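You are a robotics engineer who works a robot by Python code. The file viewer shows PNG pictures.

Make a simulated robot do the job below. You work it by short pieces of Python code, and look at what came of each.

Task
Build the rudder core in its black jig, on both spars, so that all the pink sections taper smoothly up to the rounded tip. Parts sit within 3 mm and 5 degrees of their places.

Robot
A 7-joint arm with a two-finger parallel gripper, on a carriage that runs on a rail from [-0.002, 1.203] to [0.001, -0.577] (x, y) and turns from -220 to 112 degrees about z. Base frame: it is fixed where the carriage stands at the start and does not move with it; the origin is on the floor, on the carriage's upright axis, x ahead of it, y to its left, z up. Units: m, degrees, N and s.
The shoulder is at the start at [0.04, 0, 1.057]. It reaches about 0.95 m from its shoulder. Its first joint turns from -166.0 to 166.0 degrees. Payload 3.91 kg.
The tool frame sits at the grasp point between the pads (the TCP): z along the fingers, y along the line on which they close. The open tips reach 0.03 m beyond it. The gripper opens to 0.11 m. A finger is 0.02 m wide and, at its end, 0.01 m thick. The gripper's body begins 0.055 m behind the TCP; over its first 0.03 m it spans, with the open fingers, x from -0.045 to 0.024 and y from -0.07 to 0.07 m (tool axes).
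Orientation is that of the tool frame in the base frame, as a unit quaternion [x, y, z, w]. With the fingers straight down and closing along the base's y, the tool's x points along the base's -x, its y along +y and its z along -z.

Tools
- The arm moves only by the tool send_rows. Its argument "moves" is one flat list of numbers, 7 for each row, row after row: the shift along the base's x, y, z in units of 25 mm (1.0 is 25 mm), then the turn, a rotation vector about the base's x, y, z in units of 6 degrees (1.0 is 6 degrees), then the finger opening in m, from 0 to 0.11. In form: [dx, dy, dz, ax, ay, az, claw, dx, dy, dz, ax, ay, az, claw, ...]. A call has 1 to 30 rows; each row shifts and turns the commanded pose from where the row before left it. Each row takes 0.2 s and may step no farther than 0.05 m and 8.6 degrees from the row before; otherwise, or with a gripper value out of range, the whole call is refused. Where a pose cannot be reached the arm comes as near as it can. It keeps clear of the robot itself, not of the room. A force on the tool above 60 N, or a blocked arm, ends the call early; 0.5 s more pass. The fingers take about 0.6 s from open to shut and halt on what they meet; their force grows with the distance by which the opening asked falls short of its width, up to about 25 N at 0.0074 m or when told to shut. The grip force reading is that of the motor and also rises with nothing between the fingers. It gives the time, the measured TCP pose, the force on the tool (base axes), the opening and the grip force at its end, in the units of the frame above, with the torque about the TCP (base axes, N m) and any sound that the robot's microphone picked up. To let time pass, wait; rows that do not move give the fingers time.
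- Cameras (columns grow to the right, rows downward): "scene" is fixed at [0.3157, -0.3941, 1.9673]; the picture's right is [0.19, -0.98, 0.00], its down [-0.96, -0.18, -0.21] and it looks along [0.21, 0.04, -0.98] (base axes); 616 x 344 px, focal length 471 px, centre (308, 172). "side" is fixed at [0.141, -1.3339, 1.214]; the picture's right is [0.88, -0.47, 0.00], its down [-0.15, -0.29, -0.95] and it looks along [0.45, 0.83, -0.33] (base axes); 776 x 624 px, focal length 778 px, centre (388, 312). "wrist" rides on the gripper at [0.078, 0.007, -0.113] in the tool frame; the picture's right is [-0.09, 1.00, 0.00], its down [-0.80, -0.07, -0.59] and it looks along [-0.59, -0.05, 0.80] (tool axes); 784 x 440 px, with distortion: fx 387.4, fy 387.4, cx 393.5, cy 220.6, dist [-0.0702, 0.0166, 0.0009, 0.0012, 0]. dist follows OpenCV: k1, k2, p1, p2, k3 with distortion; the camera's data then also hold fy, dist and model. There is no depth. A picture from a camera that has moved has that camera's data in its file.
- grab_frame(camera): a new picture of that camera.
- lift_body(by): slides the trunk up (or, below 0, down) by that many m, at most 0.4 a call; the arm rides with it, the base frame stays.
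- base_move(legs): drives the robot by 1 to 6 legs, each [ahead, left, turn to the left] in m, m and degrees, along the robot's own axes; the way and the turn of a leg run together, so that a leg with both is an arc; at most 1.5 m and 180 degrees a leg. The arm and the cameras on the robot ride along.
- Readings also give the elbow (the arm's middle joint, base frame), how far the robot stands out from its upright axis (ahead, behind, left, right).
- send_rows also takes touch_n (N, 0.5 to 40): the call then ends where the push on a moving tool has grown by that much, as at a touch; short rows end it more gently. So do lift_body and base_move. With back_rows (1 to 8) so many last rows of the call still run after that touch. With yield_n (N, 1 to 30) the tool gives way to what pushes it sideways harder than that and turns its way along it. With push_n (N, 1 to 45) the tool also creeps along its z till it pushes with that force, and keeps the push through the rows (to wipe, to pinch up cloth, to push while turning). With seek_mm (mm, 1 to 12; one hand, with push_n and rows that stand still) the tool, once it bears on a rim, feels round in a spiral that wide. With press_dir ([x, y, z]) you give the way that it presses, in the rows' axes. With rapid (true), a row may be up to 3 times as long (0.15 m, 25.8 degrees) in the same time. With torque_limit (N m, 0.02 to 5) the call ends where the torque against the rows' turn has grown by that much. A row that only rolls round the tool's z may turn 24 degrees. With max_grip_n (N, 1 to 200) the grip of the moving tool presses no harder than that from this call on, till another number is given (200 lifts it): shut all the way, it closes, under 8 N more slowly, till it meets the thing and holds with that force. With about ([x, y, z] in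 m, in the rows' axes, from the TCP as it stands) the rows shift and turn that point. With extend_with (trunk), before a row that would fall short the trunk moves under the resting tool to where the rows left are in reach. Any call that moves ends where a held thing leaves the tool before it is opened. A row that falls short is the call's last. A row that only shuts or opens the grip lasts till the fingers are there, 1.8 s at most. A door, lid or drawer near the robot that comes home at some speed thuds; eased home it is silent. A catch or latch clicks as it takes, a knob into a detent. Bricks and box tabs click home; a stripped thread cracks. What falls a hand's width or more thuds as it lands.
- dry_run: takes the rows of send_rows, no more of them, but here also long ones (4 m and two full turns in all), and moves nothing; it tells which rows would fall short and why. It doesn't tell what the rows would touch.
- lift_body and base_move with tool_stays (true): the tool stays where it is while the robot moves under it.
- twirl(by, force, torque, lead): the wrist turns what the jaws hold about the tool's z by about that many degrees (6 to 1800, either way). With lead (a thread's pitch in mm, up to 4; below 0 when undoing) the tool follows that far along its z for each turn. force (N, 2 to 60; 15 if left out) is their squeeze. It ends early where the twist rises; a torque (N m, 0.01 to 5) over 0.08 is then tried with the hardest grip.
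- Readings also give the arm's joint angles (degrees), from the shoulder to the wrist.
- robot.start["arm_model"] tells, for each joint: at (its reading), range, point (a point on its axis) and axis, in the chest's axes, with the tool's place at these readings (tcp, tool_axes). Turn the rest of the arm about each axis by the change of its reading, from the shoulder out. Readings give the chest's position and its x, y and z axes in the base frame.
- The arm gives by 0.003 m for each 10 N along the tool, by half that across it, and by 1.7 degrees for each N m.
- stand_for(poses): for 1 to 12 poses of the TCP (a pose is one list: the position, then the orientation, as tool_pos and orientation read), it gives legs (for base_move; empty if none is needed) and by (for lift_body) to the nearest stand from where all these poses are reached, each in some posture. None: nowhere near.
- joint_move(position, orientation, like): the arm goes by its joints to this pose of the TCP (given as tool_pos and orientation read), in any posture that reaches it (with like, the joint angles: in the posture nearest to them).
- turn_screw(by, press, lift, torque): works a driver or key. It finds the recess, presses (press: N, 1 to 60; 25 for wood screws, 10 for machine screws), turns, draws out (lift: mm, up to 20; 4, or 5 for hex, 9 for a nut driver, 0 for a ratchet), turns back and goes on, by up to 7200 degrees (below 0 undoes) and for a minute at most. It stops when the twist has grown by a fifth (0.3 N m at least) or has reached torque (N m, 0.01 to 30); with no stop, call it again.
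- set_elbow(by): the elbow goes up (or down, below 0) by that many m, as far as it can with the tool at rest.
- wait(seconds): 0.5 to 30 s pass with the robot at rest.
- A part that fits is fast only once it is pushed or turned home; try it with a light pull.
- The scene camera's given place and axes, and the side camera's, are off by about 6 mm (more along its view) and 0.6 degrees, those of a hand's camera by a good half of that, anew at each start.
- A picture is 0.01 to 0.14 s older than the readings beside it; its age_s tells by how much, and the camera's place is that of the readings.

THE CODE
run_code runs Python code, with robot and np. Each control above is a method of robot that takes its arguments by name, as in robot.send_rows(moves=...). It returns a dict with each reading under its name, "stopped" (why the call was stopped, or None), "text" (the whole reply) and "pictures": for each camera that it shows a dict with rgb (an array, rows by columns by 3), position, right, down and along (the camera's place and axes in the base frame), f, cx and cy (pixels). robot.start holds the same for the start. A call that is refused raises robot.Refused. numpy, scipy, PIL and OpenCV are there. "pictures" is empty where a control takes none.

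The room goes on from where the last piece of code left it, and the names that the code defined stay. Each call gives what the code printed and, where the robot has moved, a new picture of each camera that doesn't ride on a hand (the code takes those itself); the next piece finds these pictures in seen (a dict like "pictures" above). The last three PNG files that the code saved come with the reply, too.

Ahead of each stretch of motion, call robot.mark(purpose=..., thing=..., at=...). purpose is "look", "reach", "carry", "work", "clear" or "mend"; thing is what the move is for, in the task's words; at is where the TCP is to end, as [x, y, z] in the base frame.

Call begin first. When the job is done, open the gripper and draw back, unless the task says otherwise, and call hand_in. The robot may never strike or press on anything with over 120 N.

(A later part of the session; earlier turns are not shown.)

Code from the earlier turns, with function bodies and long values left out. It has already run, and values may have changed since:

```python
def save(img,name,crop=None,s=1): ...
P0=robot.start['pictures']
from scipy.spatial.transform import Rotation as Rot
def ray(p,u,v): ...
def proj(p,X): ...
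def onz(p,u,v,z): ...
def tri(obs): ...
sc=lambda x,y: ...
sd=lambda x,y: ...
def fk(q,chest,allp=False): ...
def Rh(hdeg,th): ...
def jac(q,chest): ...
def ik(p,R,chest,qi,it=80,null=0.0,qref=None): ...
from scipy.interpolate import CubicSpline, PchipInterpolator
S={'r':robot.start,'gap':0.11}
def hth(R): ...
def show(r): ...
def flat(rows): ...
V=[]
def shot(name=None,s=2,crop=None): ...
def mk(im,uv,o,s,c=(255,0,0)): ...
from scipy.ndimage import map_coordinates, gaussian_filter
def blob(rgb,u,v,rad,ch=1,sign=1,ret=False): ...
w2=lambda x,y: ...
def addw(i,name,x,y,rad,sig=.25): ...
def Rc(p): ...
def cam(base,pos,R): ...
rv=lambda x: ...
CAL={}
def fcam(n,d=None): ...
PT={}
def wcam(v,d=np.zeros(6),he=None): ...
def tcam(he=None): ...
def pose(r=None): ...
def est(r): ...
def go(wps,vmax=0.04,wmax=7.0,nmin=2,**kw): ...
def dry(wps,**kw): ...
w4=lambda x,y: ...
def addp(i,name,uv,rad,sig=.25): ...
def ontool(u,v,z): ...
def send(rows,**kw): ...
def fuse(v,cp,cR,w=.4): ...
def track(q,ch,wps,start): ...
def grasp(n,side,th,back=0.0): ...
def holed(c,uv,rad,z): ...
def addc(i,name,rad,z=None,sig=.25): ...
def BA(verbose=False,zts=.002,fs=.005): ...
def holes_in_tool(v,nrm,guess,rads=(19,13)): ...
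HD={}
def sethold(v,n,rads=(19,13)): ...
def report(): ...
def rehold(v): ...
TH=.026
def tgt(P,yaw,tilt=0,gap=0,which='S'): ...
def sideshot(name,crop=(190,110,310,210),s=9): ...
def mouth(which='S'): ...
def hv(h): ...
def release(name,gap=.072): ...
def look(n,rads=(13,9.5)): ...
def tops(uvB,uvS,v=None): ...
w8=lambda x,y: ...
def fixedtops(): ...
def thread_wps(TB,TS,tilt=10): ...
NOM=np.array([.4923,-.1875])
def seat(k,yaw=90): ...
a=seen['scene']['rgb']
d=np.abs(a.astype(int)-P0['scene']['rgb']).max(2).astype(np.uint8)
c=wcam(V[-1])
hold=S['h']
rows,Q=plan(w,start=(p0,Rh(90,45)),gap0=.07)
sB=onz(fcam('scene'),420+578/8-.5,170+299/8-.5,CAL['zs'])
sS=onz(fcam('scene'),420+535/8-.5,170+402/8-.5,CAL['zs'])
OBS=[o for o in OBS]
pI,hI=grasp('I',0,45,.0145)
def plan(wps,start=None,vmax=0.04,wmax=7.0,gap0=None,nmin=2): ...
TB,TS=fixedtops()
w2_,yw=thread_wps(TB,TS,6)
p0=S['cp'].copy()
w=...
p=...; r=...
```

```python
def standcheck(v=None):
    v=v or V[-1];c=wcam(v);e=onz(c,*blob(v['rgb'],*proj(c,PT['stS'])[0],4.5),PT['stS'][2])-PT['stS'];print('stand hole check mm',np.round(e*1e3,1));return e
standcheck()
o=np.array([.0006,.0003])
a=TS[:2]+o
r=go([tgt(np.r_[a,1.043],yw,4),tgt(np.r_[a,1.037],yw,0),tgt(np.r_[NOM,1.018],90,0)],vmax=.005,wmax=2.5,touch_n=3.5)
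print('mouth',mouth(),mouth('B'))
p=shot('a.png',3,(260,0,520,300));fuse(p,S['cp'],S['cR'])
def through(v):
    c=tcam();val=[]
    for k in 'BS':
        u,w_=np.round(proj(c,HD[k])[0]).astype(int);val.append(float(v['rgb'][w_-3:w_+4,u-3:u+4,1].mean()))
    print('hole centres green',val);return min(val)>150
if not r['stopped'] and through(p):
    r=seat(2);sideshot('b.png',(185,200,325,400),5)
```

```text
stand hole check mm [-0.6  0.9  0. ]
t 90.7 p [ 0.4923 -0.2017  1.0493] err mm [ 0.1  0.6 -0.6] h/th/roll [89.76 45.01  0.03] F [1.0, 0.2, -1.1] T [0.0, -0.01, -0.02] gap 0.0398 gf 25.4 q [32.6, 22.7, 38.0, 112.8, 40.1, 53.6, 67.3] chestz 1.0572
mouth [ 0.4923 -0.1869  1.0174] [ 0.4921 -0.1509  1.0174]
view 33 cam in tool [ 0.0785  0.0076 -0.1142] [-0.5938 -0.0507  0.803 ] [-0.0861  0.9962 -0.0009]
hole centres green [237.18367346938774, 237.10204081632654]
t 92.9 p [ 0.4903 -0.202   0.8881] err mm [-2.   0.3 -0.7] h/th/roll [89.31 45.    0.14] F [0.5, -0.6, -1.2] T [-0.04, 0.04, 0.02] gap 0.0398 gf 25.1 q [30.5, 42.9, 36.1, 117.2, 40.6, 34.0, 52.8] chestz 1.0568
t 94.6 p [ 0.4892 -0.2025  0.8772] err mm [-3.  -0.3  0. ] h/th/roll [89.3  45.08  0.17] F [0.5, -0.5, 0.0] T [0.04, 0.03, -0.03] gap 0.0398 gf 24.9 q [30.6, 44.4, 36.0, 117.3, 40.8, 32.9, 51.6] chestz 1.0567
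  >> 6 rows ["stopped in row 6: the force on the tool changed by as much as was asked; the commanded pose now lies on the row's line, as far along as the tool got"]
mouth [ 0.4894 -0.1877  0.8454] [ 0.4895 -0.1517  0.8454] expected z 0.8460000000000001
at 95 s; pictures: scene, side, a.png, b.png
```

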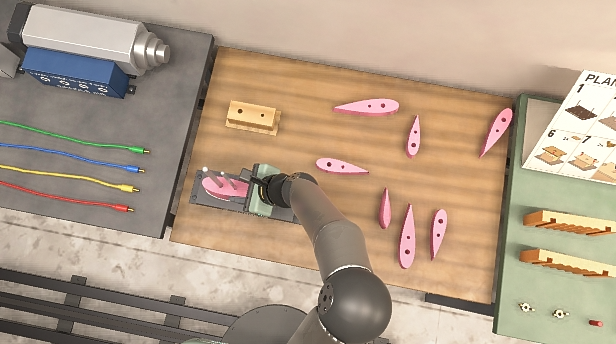

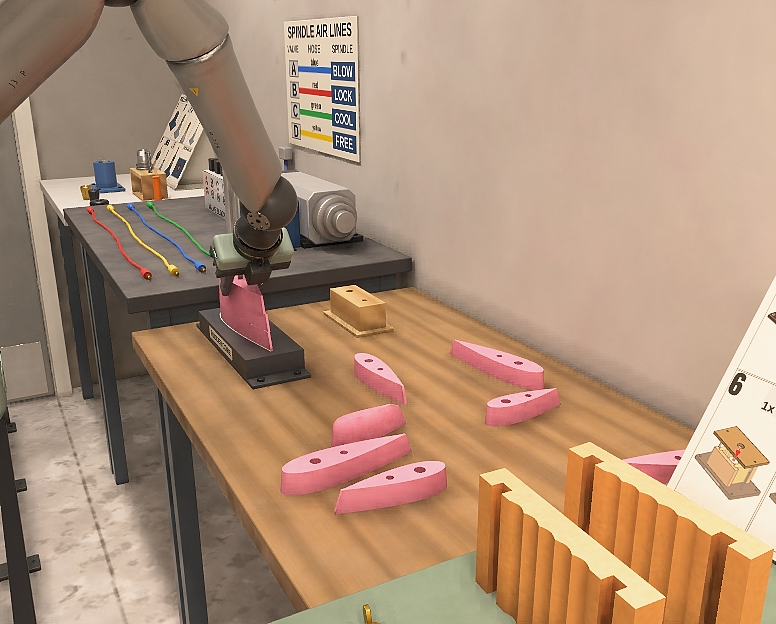

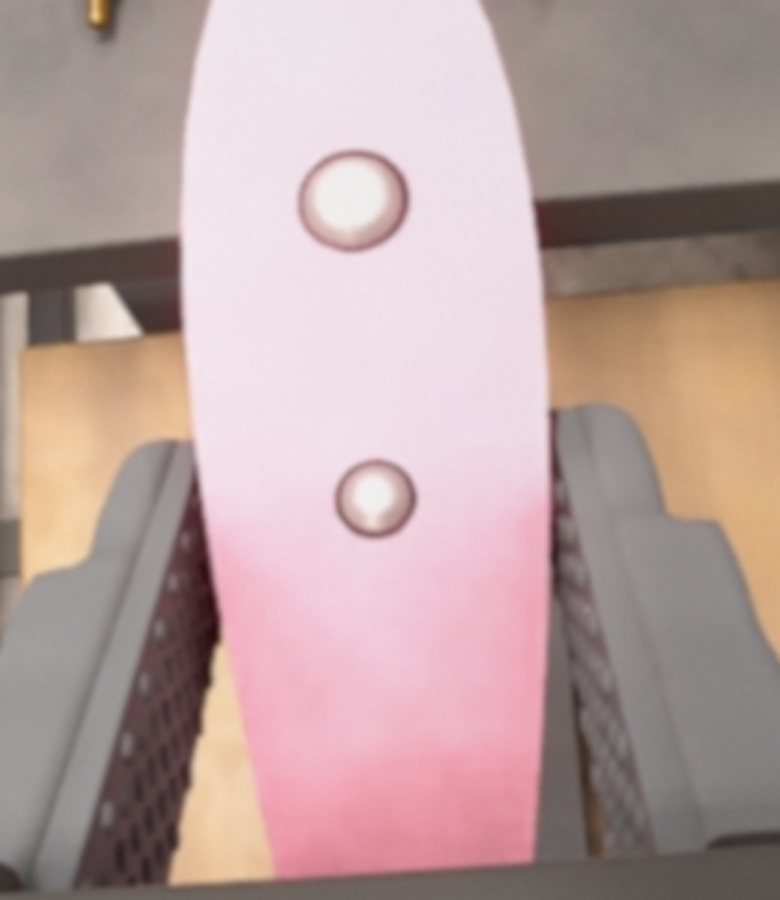

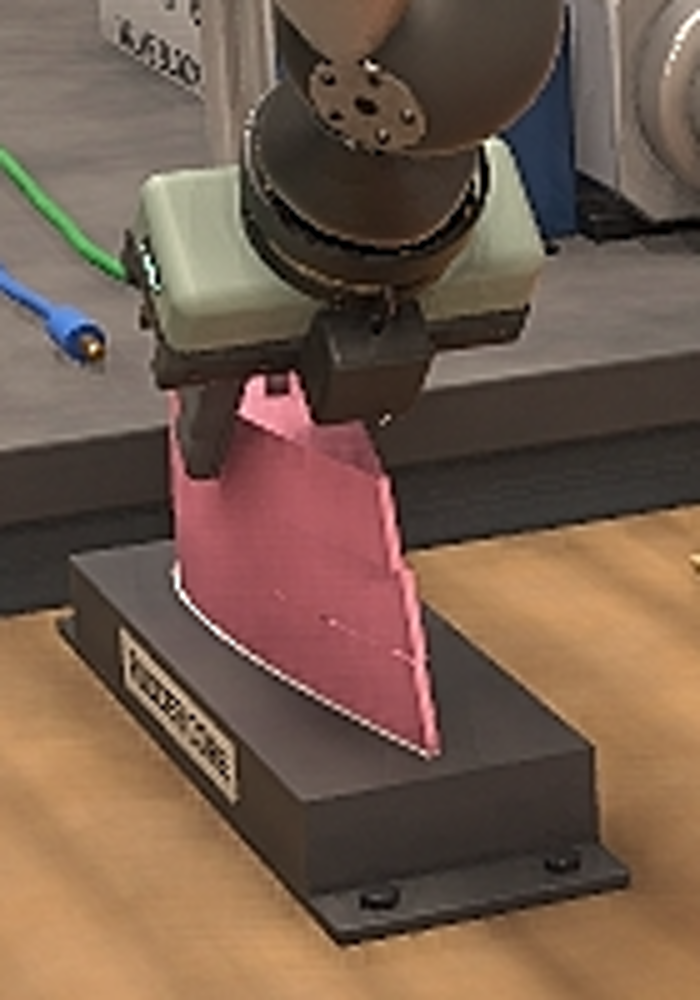

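```python
p=shot('a.png',2);fuse(p,S['cp'],S['cR'],0)
def jigedges(v,ys=np.arange(-.19,-.10,.004),ret=False):
    c=wcam(v);g=v['rgb'].astype(float);g=g[...,0]-g[...,2];out=[]
    for x0,sg in((.4490,-1),(.5365,1)):
        X=[]
        for y in ys:
            xs=x0+np.arange(-.006,.006,.0001);uv=proj(c,np.c_[xs,0*xs+y,0*xs+CAL['zj']])
            if uv[:,1].min()<3 or uv[:,1].max()>128: continue
            pr=gaussian_filter(map_coordinates(g,[uv[:,1],uv[:,0]],order=3),4);d=np.gradient(pr)*sg
            if d.max()>1: X.append((y,xs[d.argmax()]))
        X=np.array(X);out.append(np.polyfit(X[:,0]+.17,X[:,1],1))
    m=(out[0]+out[1])/2
    print('jig centre x %.4f width %.4f skew %.2f deg'%(m[1],out[1][1]-out[0][1],np.degrees(m[0])));return m
for i,xs in((23,None),(28,None),(len(V)-1,None)):
    m=jigedges(V[i]);print(V[i]['ep'])
def offs(v=None):
    v=v or V[-1];m=jigedges(v);b,s=[v['ep']+v['eR']@(HD[k]-TH/2*HD['n']) for k in 'BS']
    e=[1e3*(P[0]-np.polyval(m,P[1]+.17)) for P in(b,s)];print('offset from jig centre line mm: thick %.2f thin %.2f'%tuple(e),'yaw %.2f'%np.degrees(-(e[0]-e[1])/36));return e
offs();fixedtops();
```

```text
view 34 cam in tool [ 0.0784  0.0074 -0.1142] [-0.5896 -0.0519  0.806 ] [-0.0878  0.9961 -0.0002]
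jig centre x 0.4919 width 0.0890 skew -0.07 deg
[ 0.4922 -0.2015  0.8264]
jig centre x 0.4909 width 0.0891 skew -0.00 deg
[ 0.4924 -0.2008  0.8508]
jig centre x 0.4902 width 0.0891 skew -0.04 deg
[ 0.4892 -0.2025  0.8772]
jig centre x 0.4902 width 0.0891 skew -0.04 deg
offset from jig centre line mm: thick -0.69 thin -0.80 yaw -0.18
scene tops [ 0.4917 -0.1519  1.045 ] [ 0.4906 -0.188   1.045 ]
at 95 s; pictures: a.png
```

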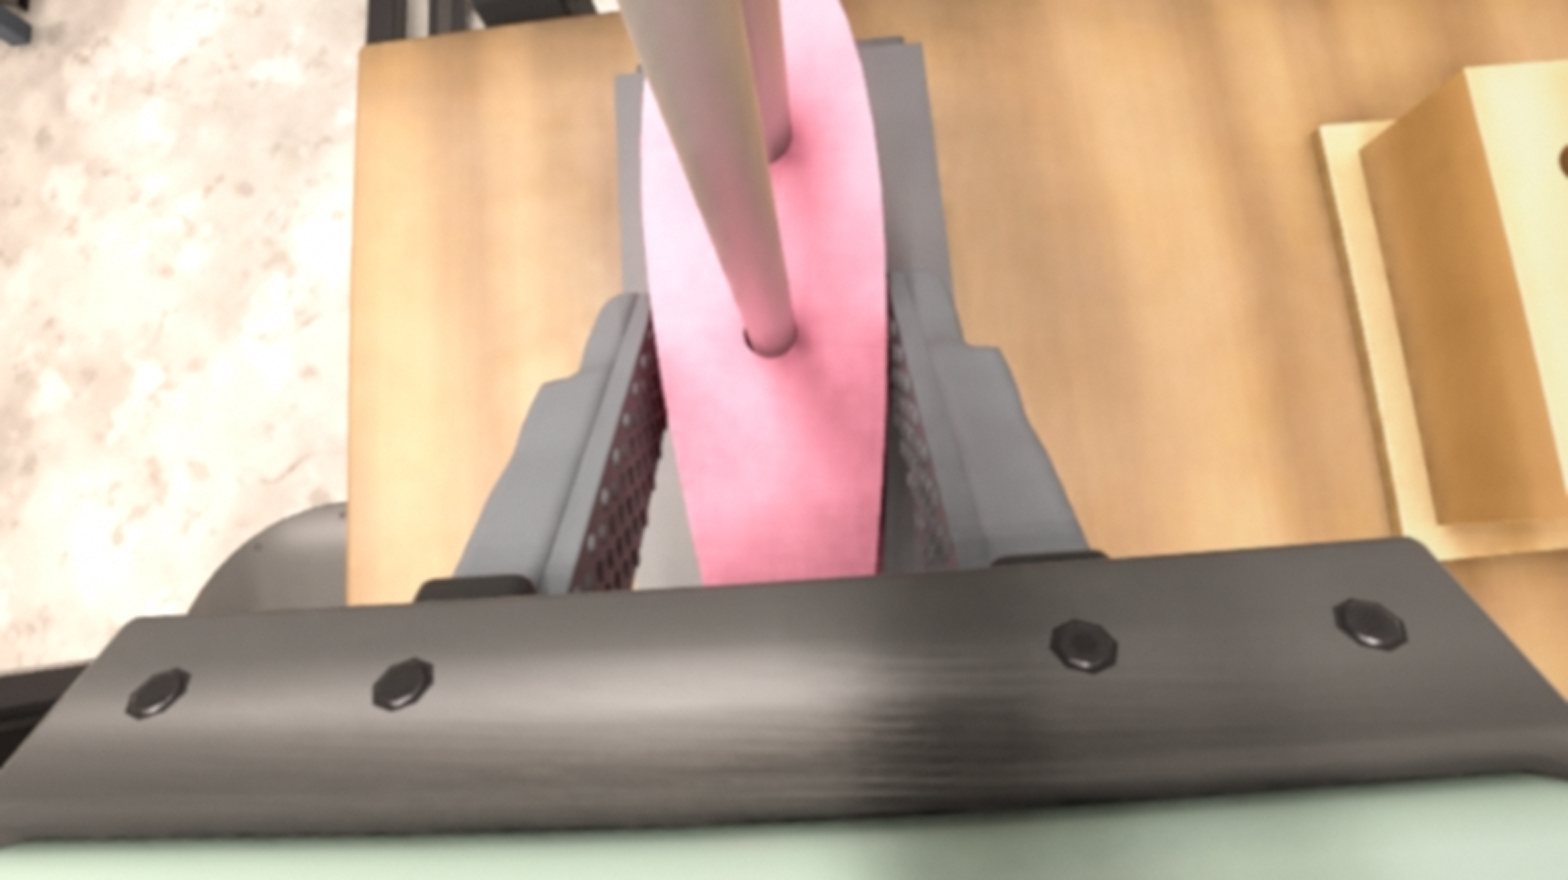

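```python
def dry(wps,start=None,**kw):
    rows,Q=plan(wps,start=start,**kw);n=len(rows)
    if n>30:
        idx=np.round(np.linspace(0,n,31)).astype(int);new=[]
        for a,b in zip(idx[:-1],idx[1:]):
            R=np.eye(3)
            for w in rows[a:b]: R=rv(np.radians(w[3:6]*6))@R
            new.append(np.r_[rows[a:b,:3].sum(0),np.degrees(Rot.from_matrix(R).as_rotvec())/6,rows[b-1,6]])
        rows=np.array(new)
    r=robot.dry_run(moves=flat(rows));print(n,'rows:',r['text']);return r
release('third pink section',.066)
pC,hC=grasp('C',0,45,.014);hC+=360;print(pC,hC)
p0=S['cp'].copy()
wC=[(p0+[0,-.05,.04],91,45,.066,.025),((.52,-.37,.97),150,25,.066),((.62,-.44,.96),225,25,.066),((.76,-.455,.89),278,42,.066),(pC+[-.002,.004,.06],hC,45,.066,.025)]
dry(wC+[(pC,hC,45,.062)],wmax=8)
qq,e=track(np.array(S['r']['joint angles']),np.array([0,-.338,1.057]),wC+[(pC,hC,45,.062)],(p0,Rh(90,45),90));print(np.round(qq[::6]),np.round(qq[-1]),e)
```

```text
t 95.2 p [ 0.4892 -0.2025  0.8772] err mm [-3.1 -0.2  0.1] h/th/roll [89.3  45.08  0.17] F [-0.5, -0.4, -0.8] T [-0.04, -0.02, 0.0] gap 0.0656 gf 0.1 q [30.6, 44.4, 36.0, 117.3, 40.8, 32.9, 51.6] chestz 1.0568
  >> 1 rows ['mean force: [0.21, 0.02, 0.19]']
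[ 0.7865 -0.4573  0.789 ] 283.13769229554475
33 rows: every row is in reach
[[ 31.  44.  35. 117.  40.  35.  52.]
 [ 35.  36.  31. 110.  28.  54.  54.]
 [ 31.  36.  28. 101.  13.  66.  50.]
 [ 28.  37.  28.  95.   1.  72.  40.]
 [ 27.  40.  29.  89. -10.  79.  25.]
 [ 26.  44.  30.  82. -20.  84.   9.]
 [ 24.  48.  32.  76. -30.  87.  -8.]
 [ 22.  52.  33.  71. -40.  87. -26.]
 [ 19.  56.  33.  65. -49.  86. -43.]
 [ 14.  62.  31.  58. -61.  83. -59.]
 [  8.  71.  26.  49. -73.  74. -71.]
 [  6.  83.  24.  38. -76.  69. -71.]] [  6.  83.  24.  38. -76.  69. -71.] 2.1165258908869315e-13
at 95 s; pictures: scene, side
```

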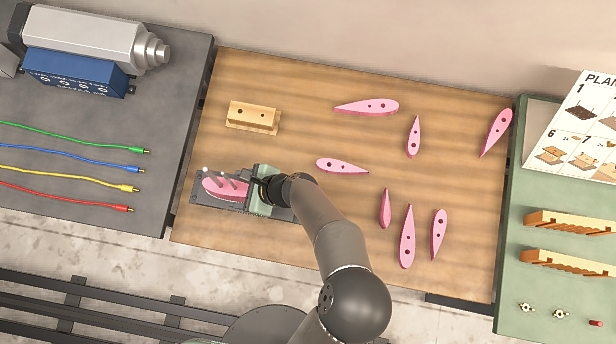

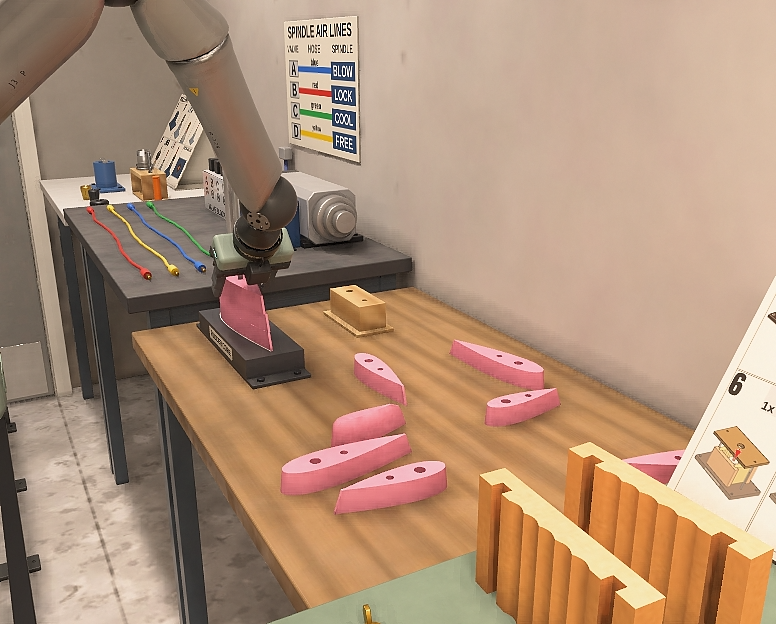

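```python
print(len(plan(wC,wmax=8.3)[0]))
robot.mark(purpose='reach',thing='fourth pink section',at=[float(x) for x in pC])
r=go(wC,wmax=8.3)
p=shot('a.png');fuse(p,S['cp'],S['cR']);L=look('C');fixedtops();
```

```text
30
t 101.7 p [ 0.783  -0.4527  0.8483] err mm [-1.5  0.6 -0.7] h/th/roll [-76.94  44.77   0.42] F [0.2, 0.1, -0.2] T [0.0, -0.03, -0.04] gap 0.0656 gf 0.0 q [6.3, 75.8, 24.0, 43.3, -73.8, 71.7, -72.7] chestz 1.0572
view 35 cam in tool [ 0.0799  0.0081 -0.1135] [-0.5916 -0.0511  0.8046] [-0.0893  0.996  -0.0025]
C_B [ 0.7978 -0.5046] diff mm [-0.1  1.3] [12.31 12.37]
C_S [ 0.7894 -0.4699] diff mm [-0.2  1. ] [8.28 8.46]
spacing 35.73
scene tops [ 0.4916 -0.1519  1.045 ] [ 0.4905 -0.1879  1.045 ]
at 102 s; pictures: scene, side, a.png
```

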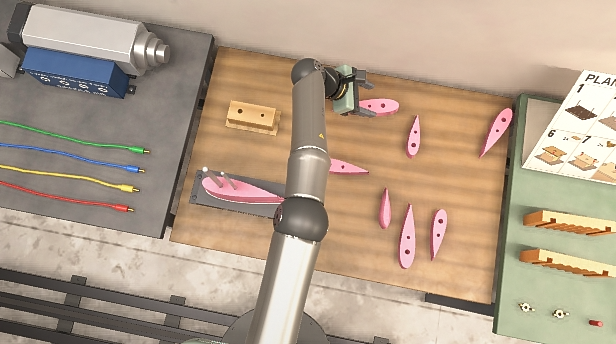

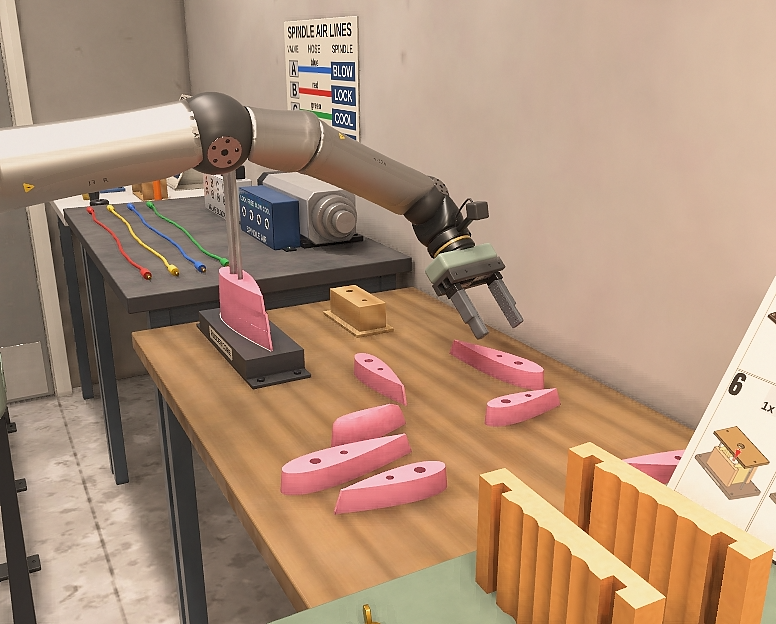

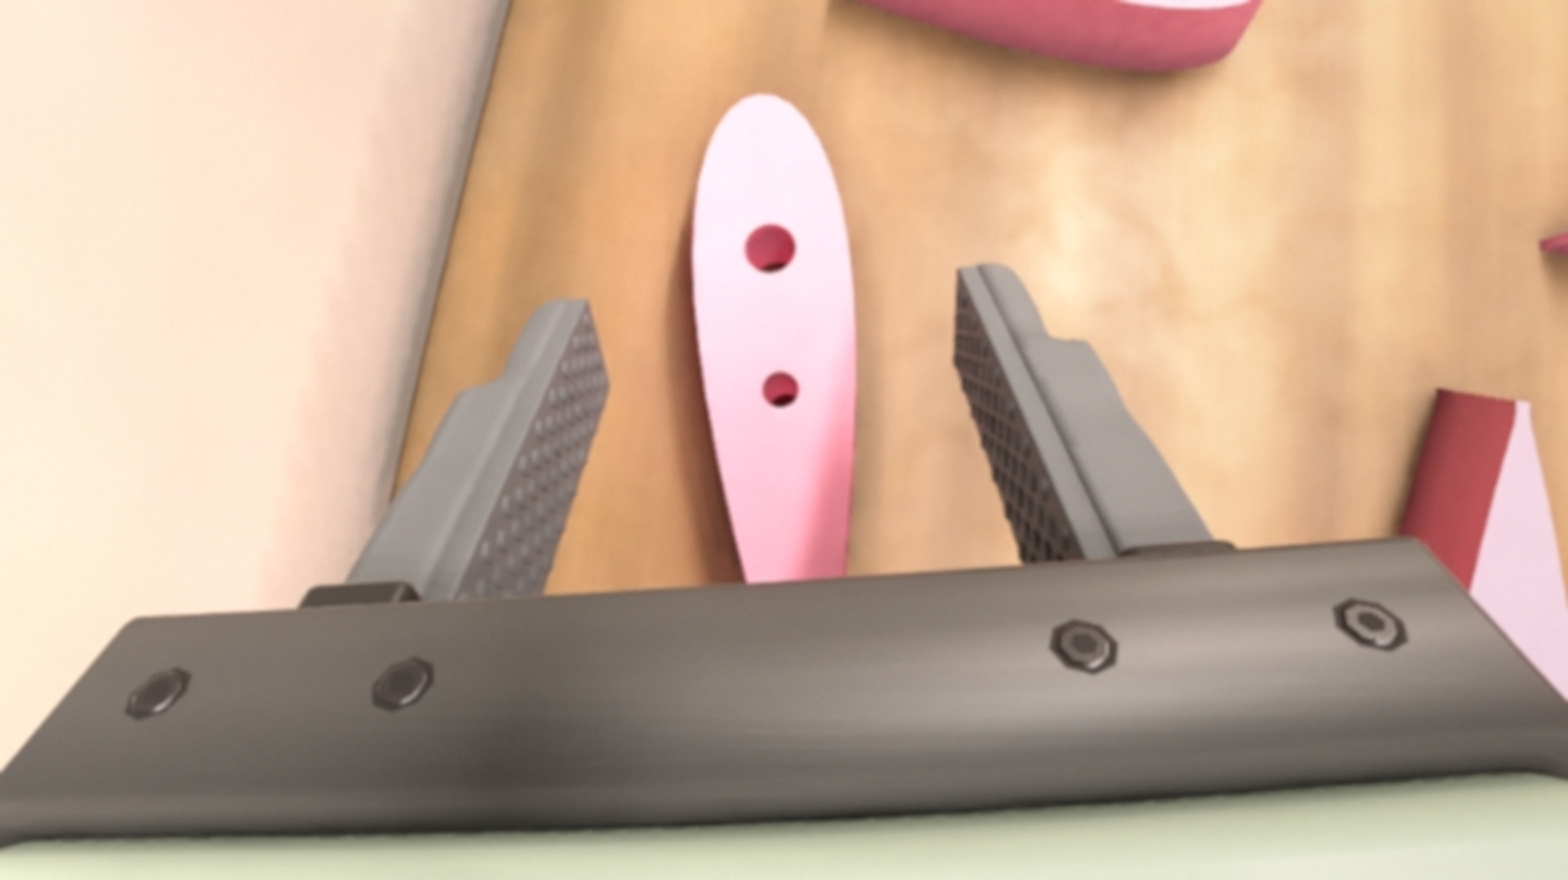

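```python
def pick(pG,h,th,n,g1=.062,rads=(19,13)):
    r=go([(pG+[0,0,.03]-.001*hv(h),h,th,S['gap'],.018),(pG,h,th,g1,.015)],vmax=.02)
    r=send([[0,0,0,0,0,0,0.0]])
    p=shot('g.png');fuse(p,S['cp'],S['cR']);sethold(p,n,rads);return r
r=pick(pC+[0,.0006,.0005],hC,45,'C')
TB,TS=fixedtops();w2_,yw=thread_wps(TB,TS,5)
p0=S['cp'].copy()
w=[(p0+[-.004,0,.045],hC-1,45,0,.025),((.65,-.44,.99),230,30,0),((.53,-.40,1.09),155,32,0),((.495,-.30,1.108),94,48,0)]
wb=[tgt((TS[0],TS[1]-.02,1.068),yw,5)+(.03,),tgt((TS[0],TS[1],1.052),yw,5)+(.012,)]
robot.mark(purpose='carry',thing='fourth pink section',at=[.492,-.201,.905])
print(len(plan(w,wmax=8.3)[0]))
if .03<r['finger_gap']<.042 and 'every row' in dry(w+wb,wmax=8.3)['text']:
    r=go(w,wmax=8.3)
    if not r['stopped']:
        r=go(wb);print('mouth',mouth(),mouth('B'))
        p=shot('a.png',2);fuse(p,S['cp'],S['cR']);standcheck()
```

```text
t 103.3 p [ 0.7859 -0.4573  0.7889] err mm [-0.6 -0.6 -0.6] h/th/roll [-76.76  45.    -0.02] F [0.7, 0.1, -0.2] T [-0.01, 0.02, 0.0] gap 0.0617 gf 0.0 q [5.1, 82.8, 22.1, 37.7, -74.2, 68.7, -71.8] chestz 1.0572
t 104.4 p [ 0.7856 -0.457   0.7886] err mm [-0.9 -0.3 -0.9] h/th/roll [-76.81  44.96   0.46] F [1.3, 0.0, -0.4] T [0.03, -0.01, -0.01] gap 0.0379 gf 24.7 q [5.0, 83.0, 22.1, 37.3, -74.0, 69.1, -72.3] chestz 1.0571
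  >> 1 rows ['mean force: [-0.11, -0.17, 0.11]']
view 36 cam in tool [ 0.0805  0.0061 -0.1137] [-0.591  -0.0551  0.8048] [-0.0885  0.9961  0.0032]
scale 1.0178 diam [12.55 12.63  8.55  8.68]
in hand (h,left,up) mm: thick [48.24  0.32 -5.64] thin [12.24  0.16 -5.64] yaw 0.25 th 44.98
scene tops [ 0.4916 -0.1522  1.045 ] [ 0.4905 -0.1879  1.045 ]
28
32 rows: every row is in reach
t 110.5 p [ 0.4941 -0.3005  1.1077] err mm [-0.9 -0.5 -0.3] h/th/roll [94.06 47.89  0.43] F [-0.1, 0.7, -0.2] T [0.03, 0.0, -0.01] gap 0.0379 gf 24.6 q [36.0, 19.9, 27.2, 104.3, 39.0, 74.8, 60.1] chestz 1.0574
t 112.2 p [ 0.4886 -0.2036  1.0812] err mm [-1.9 -0.7 -1.3] h/th/roll [88.58 49.92  0.32] F [0.6, -1.0, 0.8] T [0.0, 0.02, -0.03] gap 0.0379 gf 24.8 q [28.9, 18.4, 30.7, 113.0, 48.7, 60.0, 62.8] chestz 1.0574
mouth [ 0.4888 -0.1887  1.0507] [ 0.4896 -0.1528  1.0538]
view 37 cam in tool [ 0.0791  0.0063 -0.1135] [-0.5928 -0.0513  0.8036] [-0.087   0.9962 -0.0005]
stand hole check mm [-1.5  0.9  0. ]
at 112 s; pictures: scene, side, g.png, a.png
```

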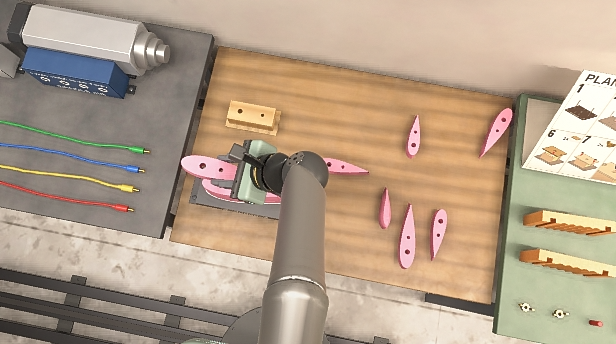

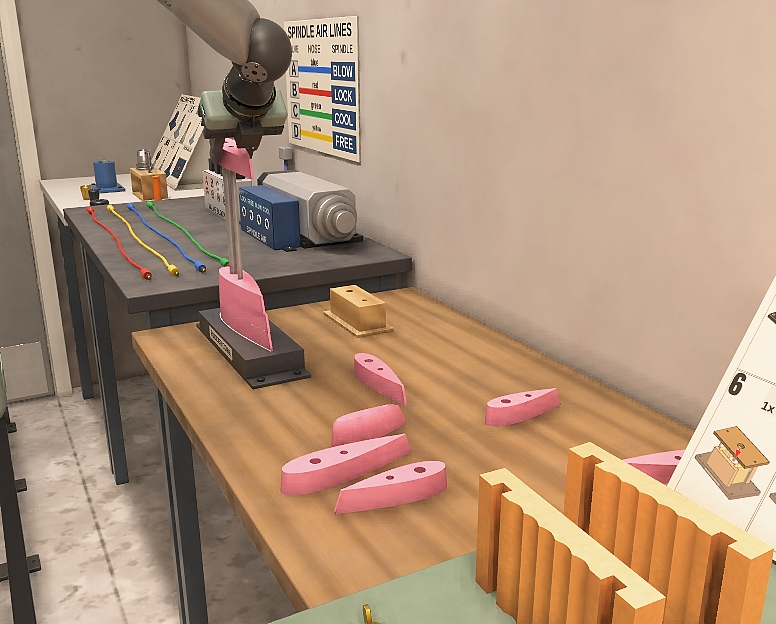

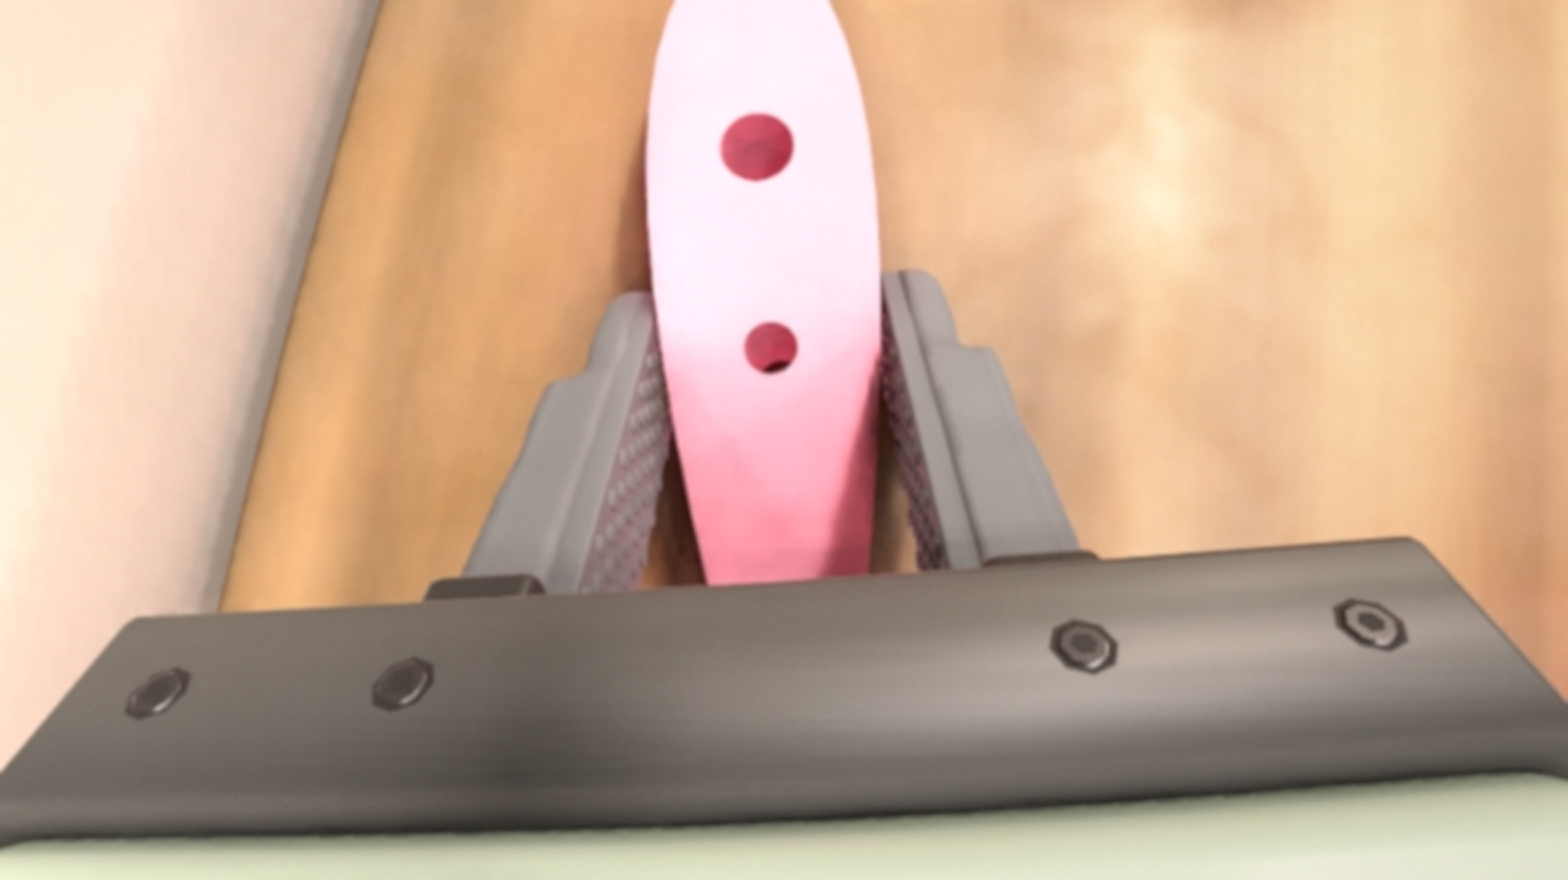

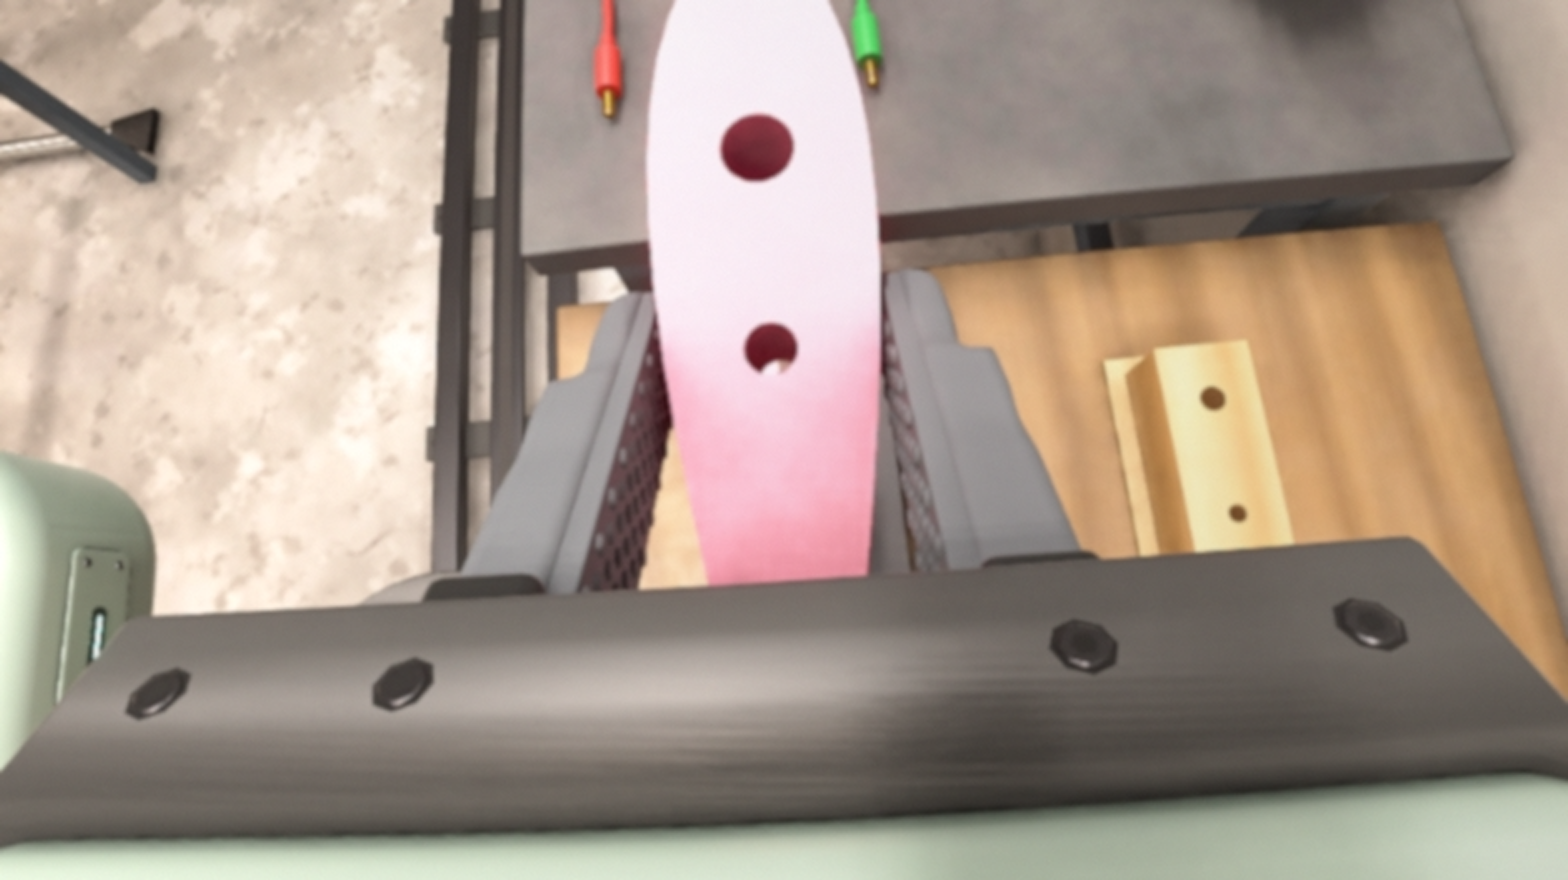

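```python
def thread(a,yw,tilt=3):
    r=go([tgt(np.r_[a,1.043],yw,tilt),tgt(np.r_[a,1.037],yw,0),tgt(np.r_[NOM,1.018],90,0)],vmax=.005,wmax=2.5,touch_n=3.5)
    print('mouth',mouth(),mouth('B'))
    p=shot('t.png',3,(260,0,520,300));fuse(p,S['cp'],S['cR'])
    return (not r['stopped']) and through(p)
if thread(TS[:2]+[.0002,.0006],yw):
    r=go([tgt(np.r_[NOM,.794+.026*3+.011],90,0)],vmax=.025)
    p=shot('a.png',2);fuse(p,S['cp'],S['cR'],0);fixedtops();offs()
```

```text
t 114.2 p [ 0.4912 -0.2001  1.0499] err mm [-1.4 -0.4  0.2] h/th/roll [89.72 44.98  0.42] F [0.4, 0.7, -0.3] T [0.03, -0.01, 0.02] gap 0.0379 gf 25.1 q [25.6, 20.7, 29.6, 113.1, 44.1, 55.2, 64.2] chestz 1.0574
mouth [ 0.4912 -0.1879  1.0182] [ 0.4912 -0.1519  1.0182]
view 38 cam in tool [ 0.0789  0.0065 -0.1139] [-0.5921 -0.051   0.8043] [-0.0895  0.996  -0.0027]
hole centres green [245.3673469387755, 245.51020408163265]
t 116.3 p [ 0.4918 -0.1994  0.913 ] err mm [-0.7  0.3 -1.7] h/th/roll [89.61 45.02  0.42] F [0.0, 0.8, -1.3] T [0.02, 0.0, -0.03] gap 0.0379 gf 24.9 q [25.5, 37.4, 30.2, 117.1, 46.4, 39.1, 50.4] chestz 1.0574
view 39 cam in tool [ 0.0796  0.007  -0.1156] [-0.5931 -0.0534  0.8033] [-0.0884  0.996   0.0009]
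scene tops [ 0.4937 -0.1519  1.045 ] [ 0.4931 -0.1878  1.045 ]
jig centre x 0.4913 width 0.0906 skew -0.24 deg
offset from jig centre line mm: thick 0.66 thin 0.43 yaw -0.37
at 116 s; pictures: scene, side, t.png, a.png
```

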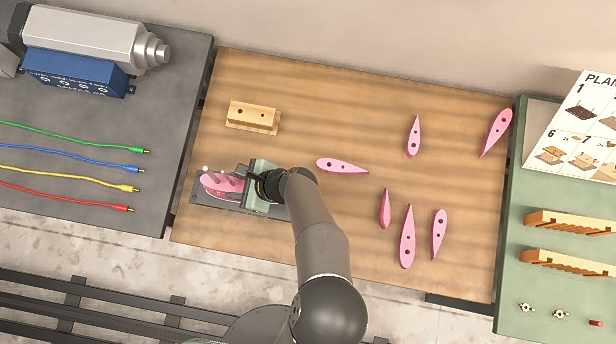

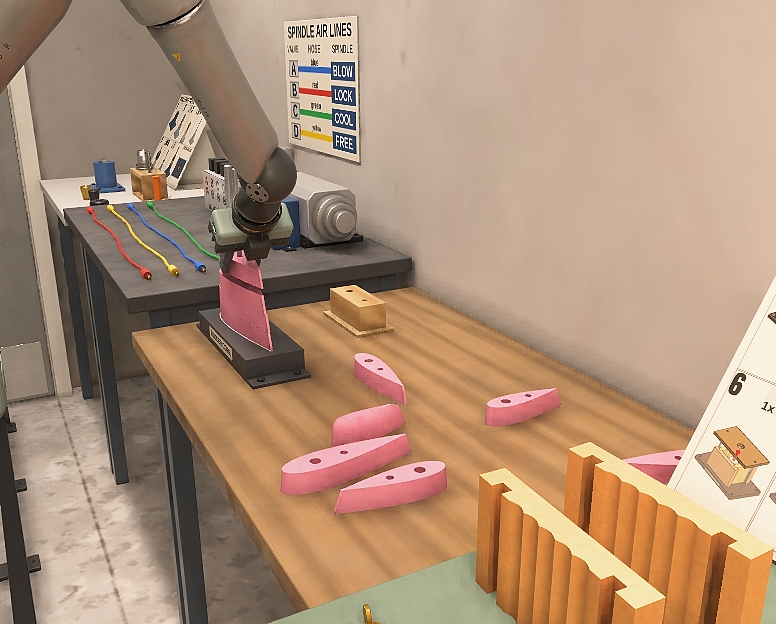

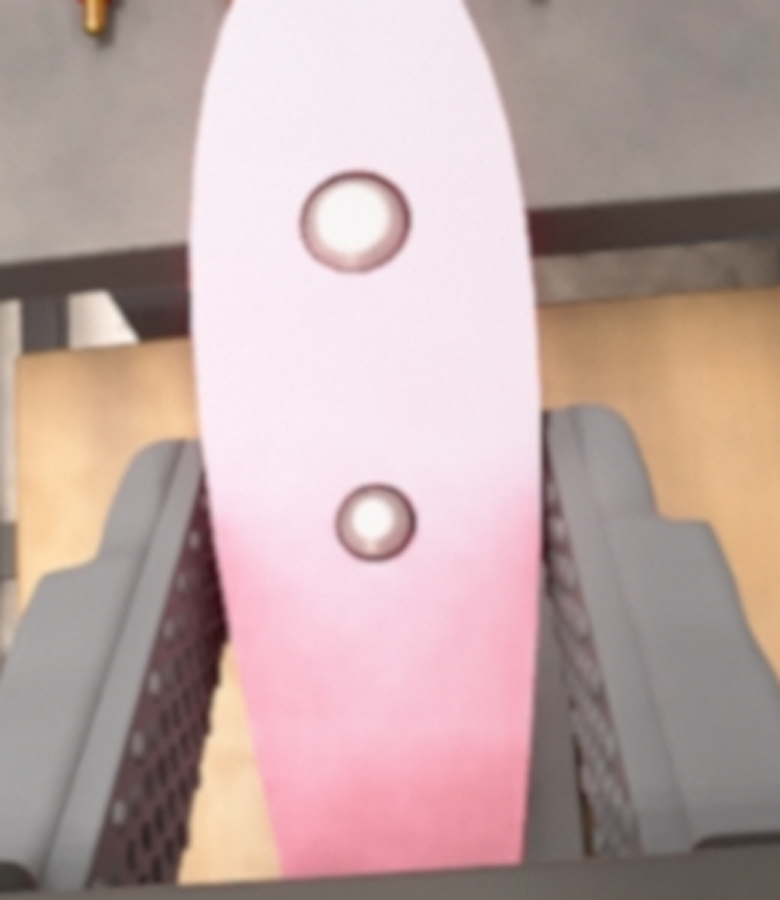

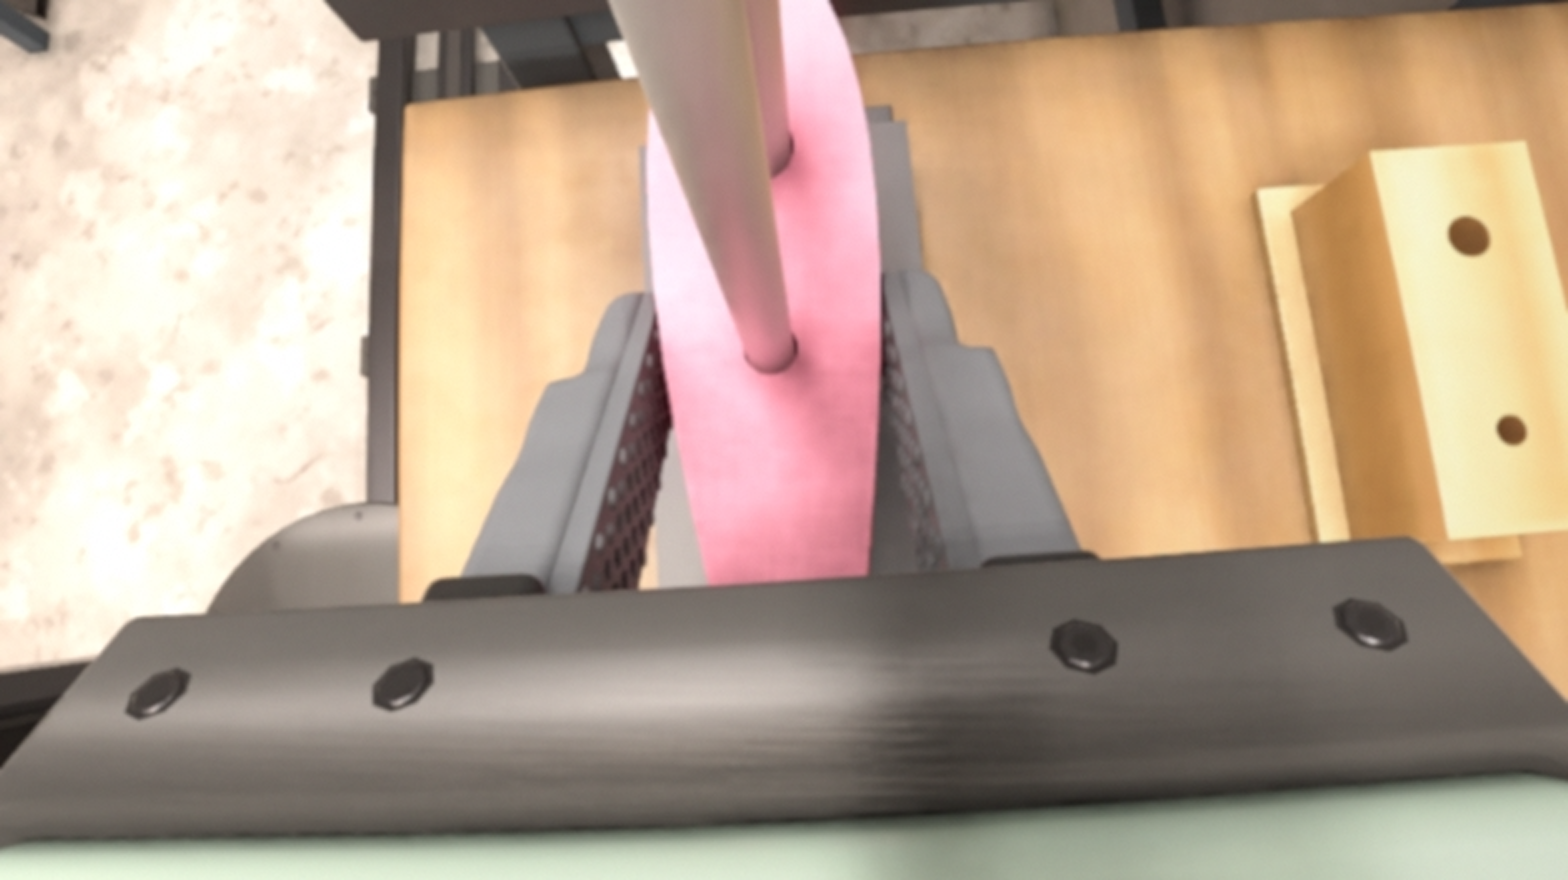

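```python
def seat(k,dx=0,dy=0,yaw=90):
    z=.794+.026*k
    r=go([tgt(np.r_[NOM+[dx,dy],z+.004],yaw,0),tgt(np.r_[NOM+[dx,dy],z-.006],yaw,0)],vmax=.005,touch_n=3)
    m=mouth();print('mouth',m,mouth('B'),'expected z',z);return bool(r['stopped']) and abs(m[2]-z)<.003
ok=seat(3,-.0004,0,90.25)
if ok:
    release('fourth pink section',.064)
    pG,hG=grasp('G',0,45,.014);hG%=360;print(pG,hG)
    p0=S['cp'].copy()
    w=[(p0+[0,-.05,.04],91,45,.064,.025),((.495,-.45,.95),138,40,.06),((.487,-.60,.885),180,45,.056),(pG+[.004,0,.06],hG,45,.054,.02)]
    if 'every row' in dry(w+[(pG,hG,45,.052)])['text']:
        robot.mark(purpose='reach',thing='fifth pink section',at=[float(x) for x in pG])
        r=go(w)
        p=shot('a.png');fuse(p,S['cp'],S['cR']);L=look('G');fixedtops();sideshot('b.png',(185,200,325,400),5)
```

```text
t 117.8 p [ 0.4911 -0.1993  0.9034] err mm [-1.1  0.5  0. ] h/th/roll [90.16 45.06  0.37] F [0.1, -0.6, 0.6] T [0.03, 0.02, 0.0] gap 0.0379 gf 25.3 q [25.3, 38.9, 30.0, 116.9, 46.2, 38.6, 49.3] chestz 1.0573
  >> 6 rows ["stopped in row 5: the force on the tool changed by as much as was asked; the commanded pose now lies on the row's line, as far along as the tool got"]
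mouth [ 0.491  -0.187   0.8718] [ 0.4907 -0.151   0.8718] expected z 0.872
t 118.5 p [ 0.4912 -0.1993  0.9034] err mm [-0.9  0.4 -0. ] h/th/roll [90.13 45.02  0.39] F [-0.4, 0.3, -0.8] T [-0.04, -0.01, 0.0] gap 0.0638 gf 0.1 q [25.3, 38.9, 30.0, 116.9, 46.2, 38.5, 49.3] chestz 1.0574
  >> 1 rows ['mean force: [0.49, -0.03, 0.19]']
[ 0.4793 -0.6224  0.789 ] 183.94855732658698
22 rows: every row is in reach
t 123.0 p [ 0.4852 -0.6231  0.8505] err mm [ 1.9 -0.7  1.5] h/th/roll [-176.03   45.04    0.33] F [-0.1, 0.0, 0.3] T [0.0, -0.01, 0.0] gap 0.0544 gf 0.2 q [34.1, 63.1, 16.7, 68.9, -31.7, 94.2, -13.9] chestz 1.0564
view 40 cam in tool [ 0.0798  0.0074 -0.1121] [-0.5923 -0.0547  0.8038] [-0.0899  0.9959  0.0016]
G_B [ 0.4307 -0.6261] diff mm [ 1.3 -0.2] [12.18 12.28]
G_S [ 0.4663 -0.6236] diff mm [ 1.  -0.3] [8.21 8.29]
spacing 35.68
scene tops [ 0.4915 -0.1518  1.045 ] [ 0.4919 -0.1878  1.045 ]
at 123 s; pictures: scene, side, a.png, b.png
```

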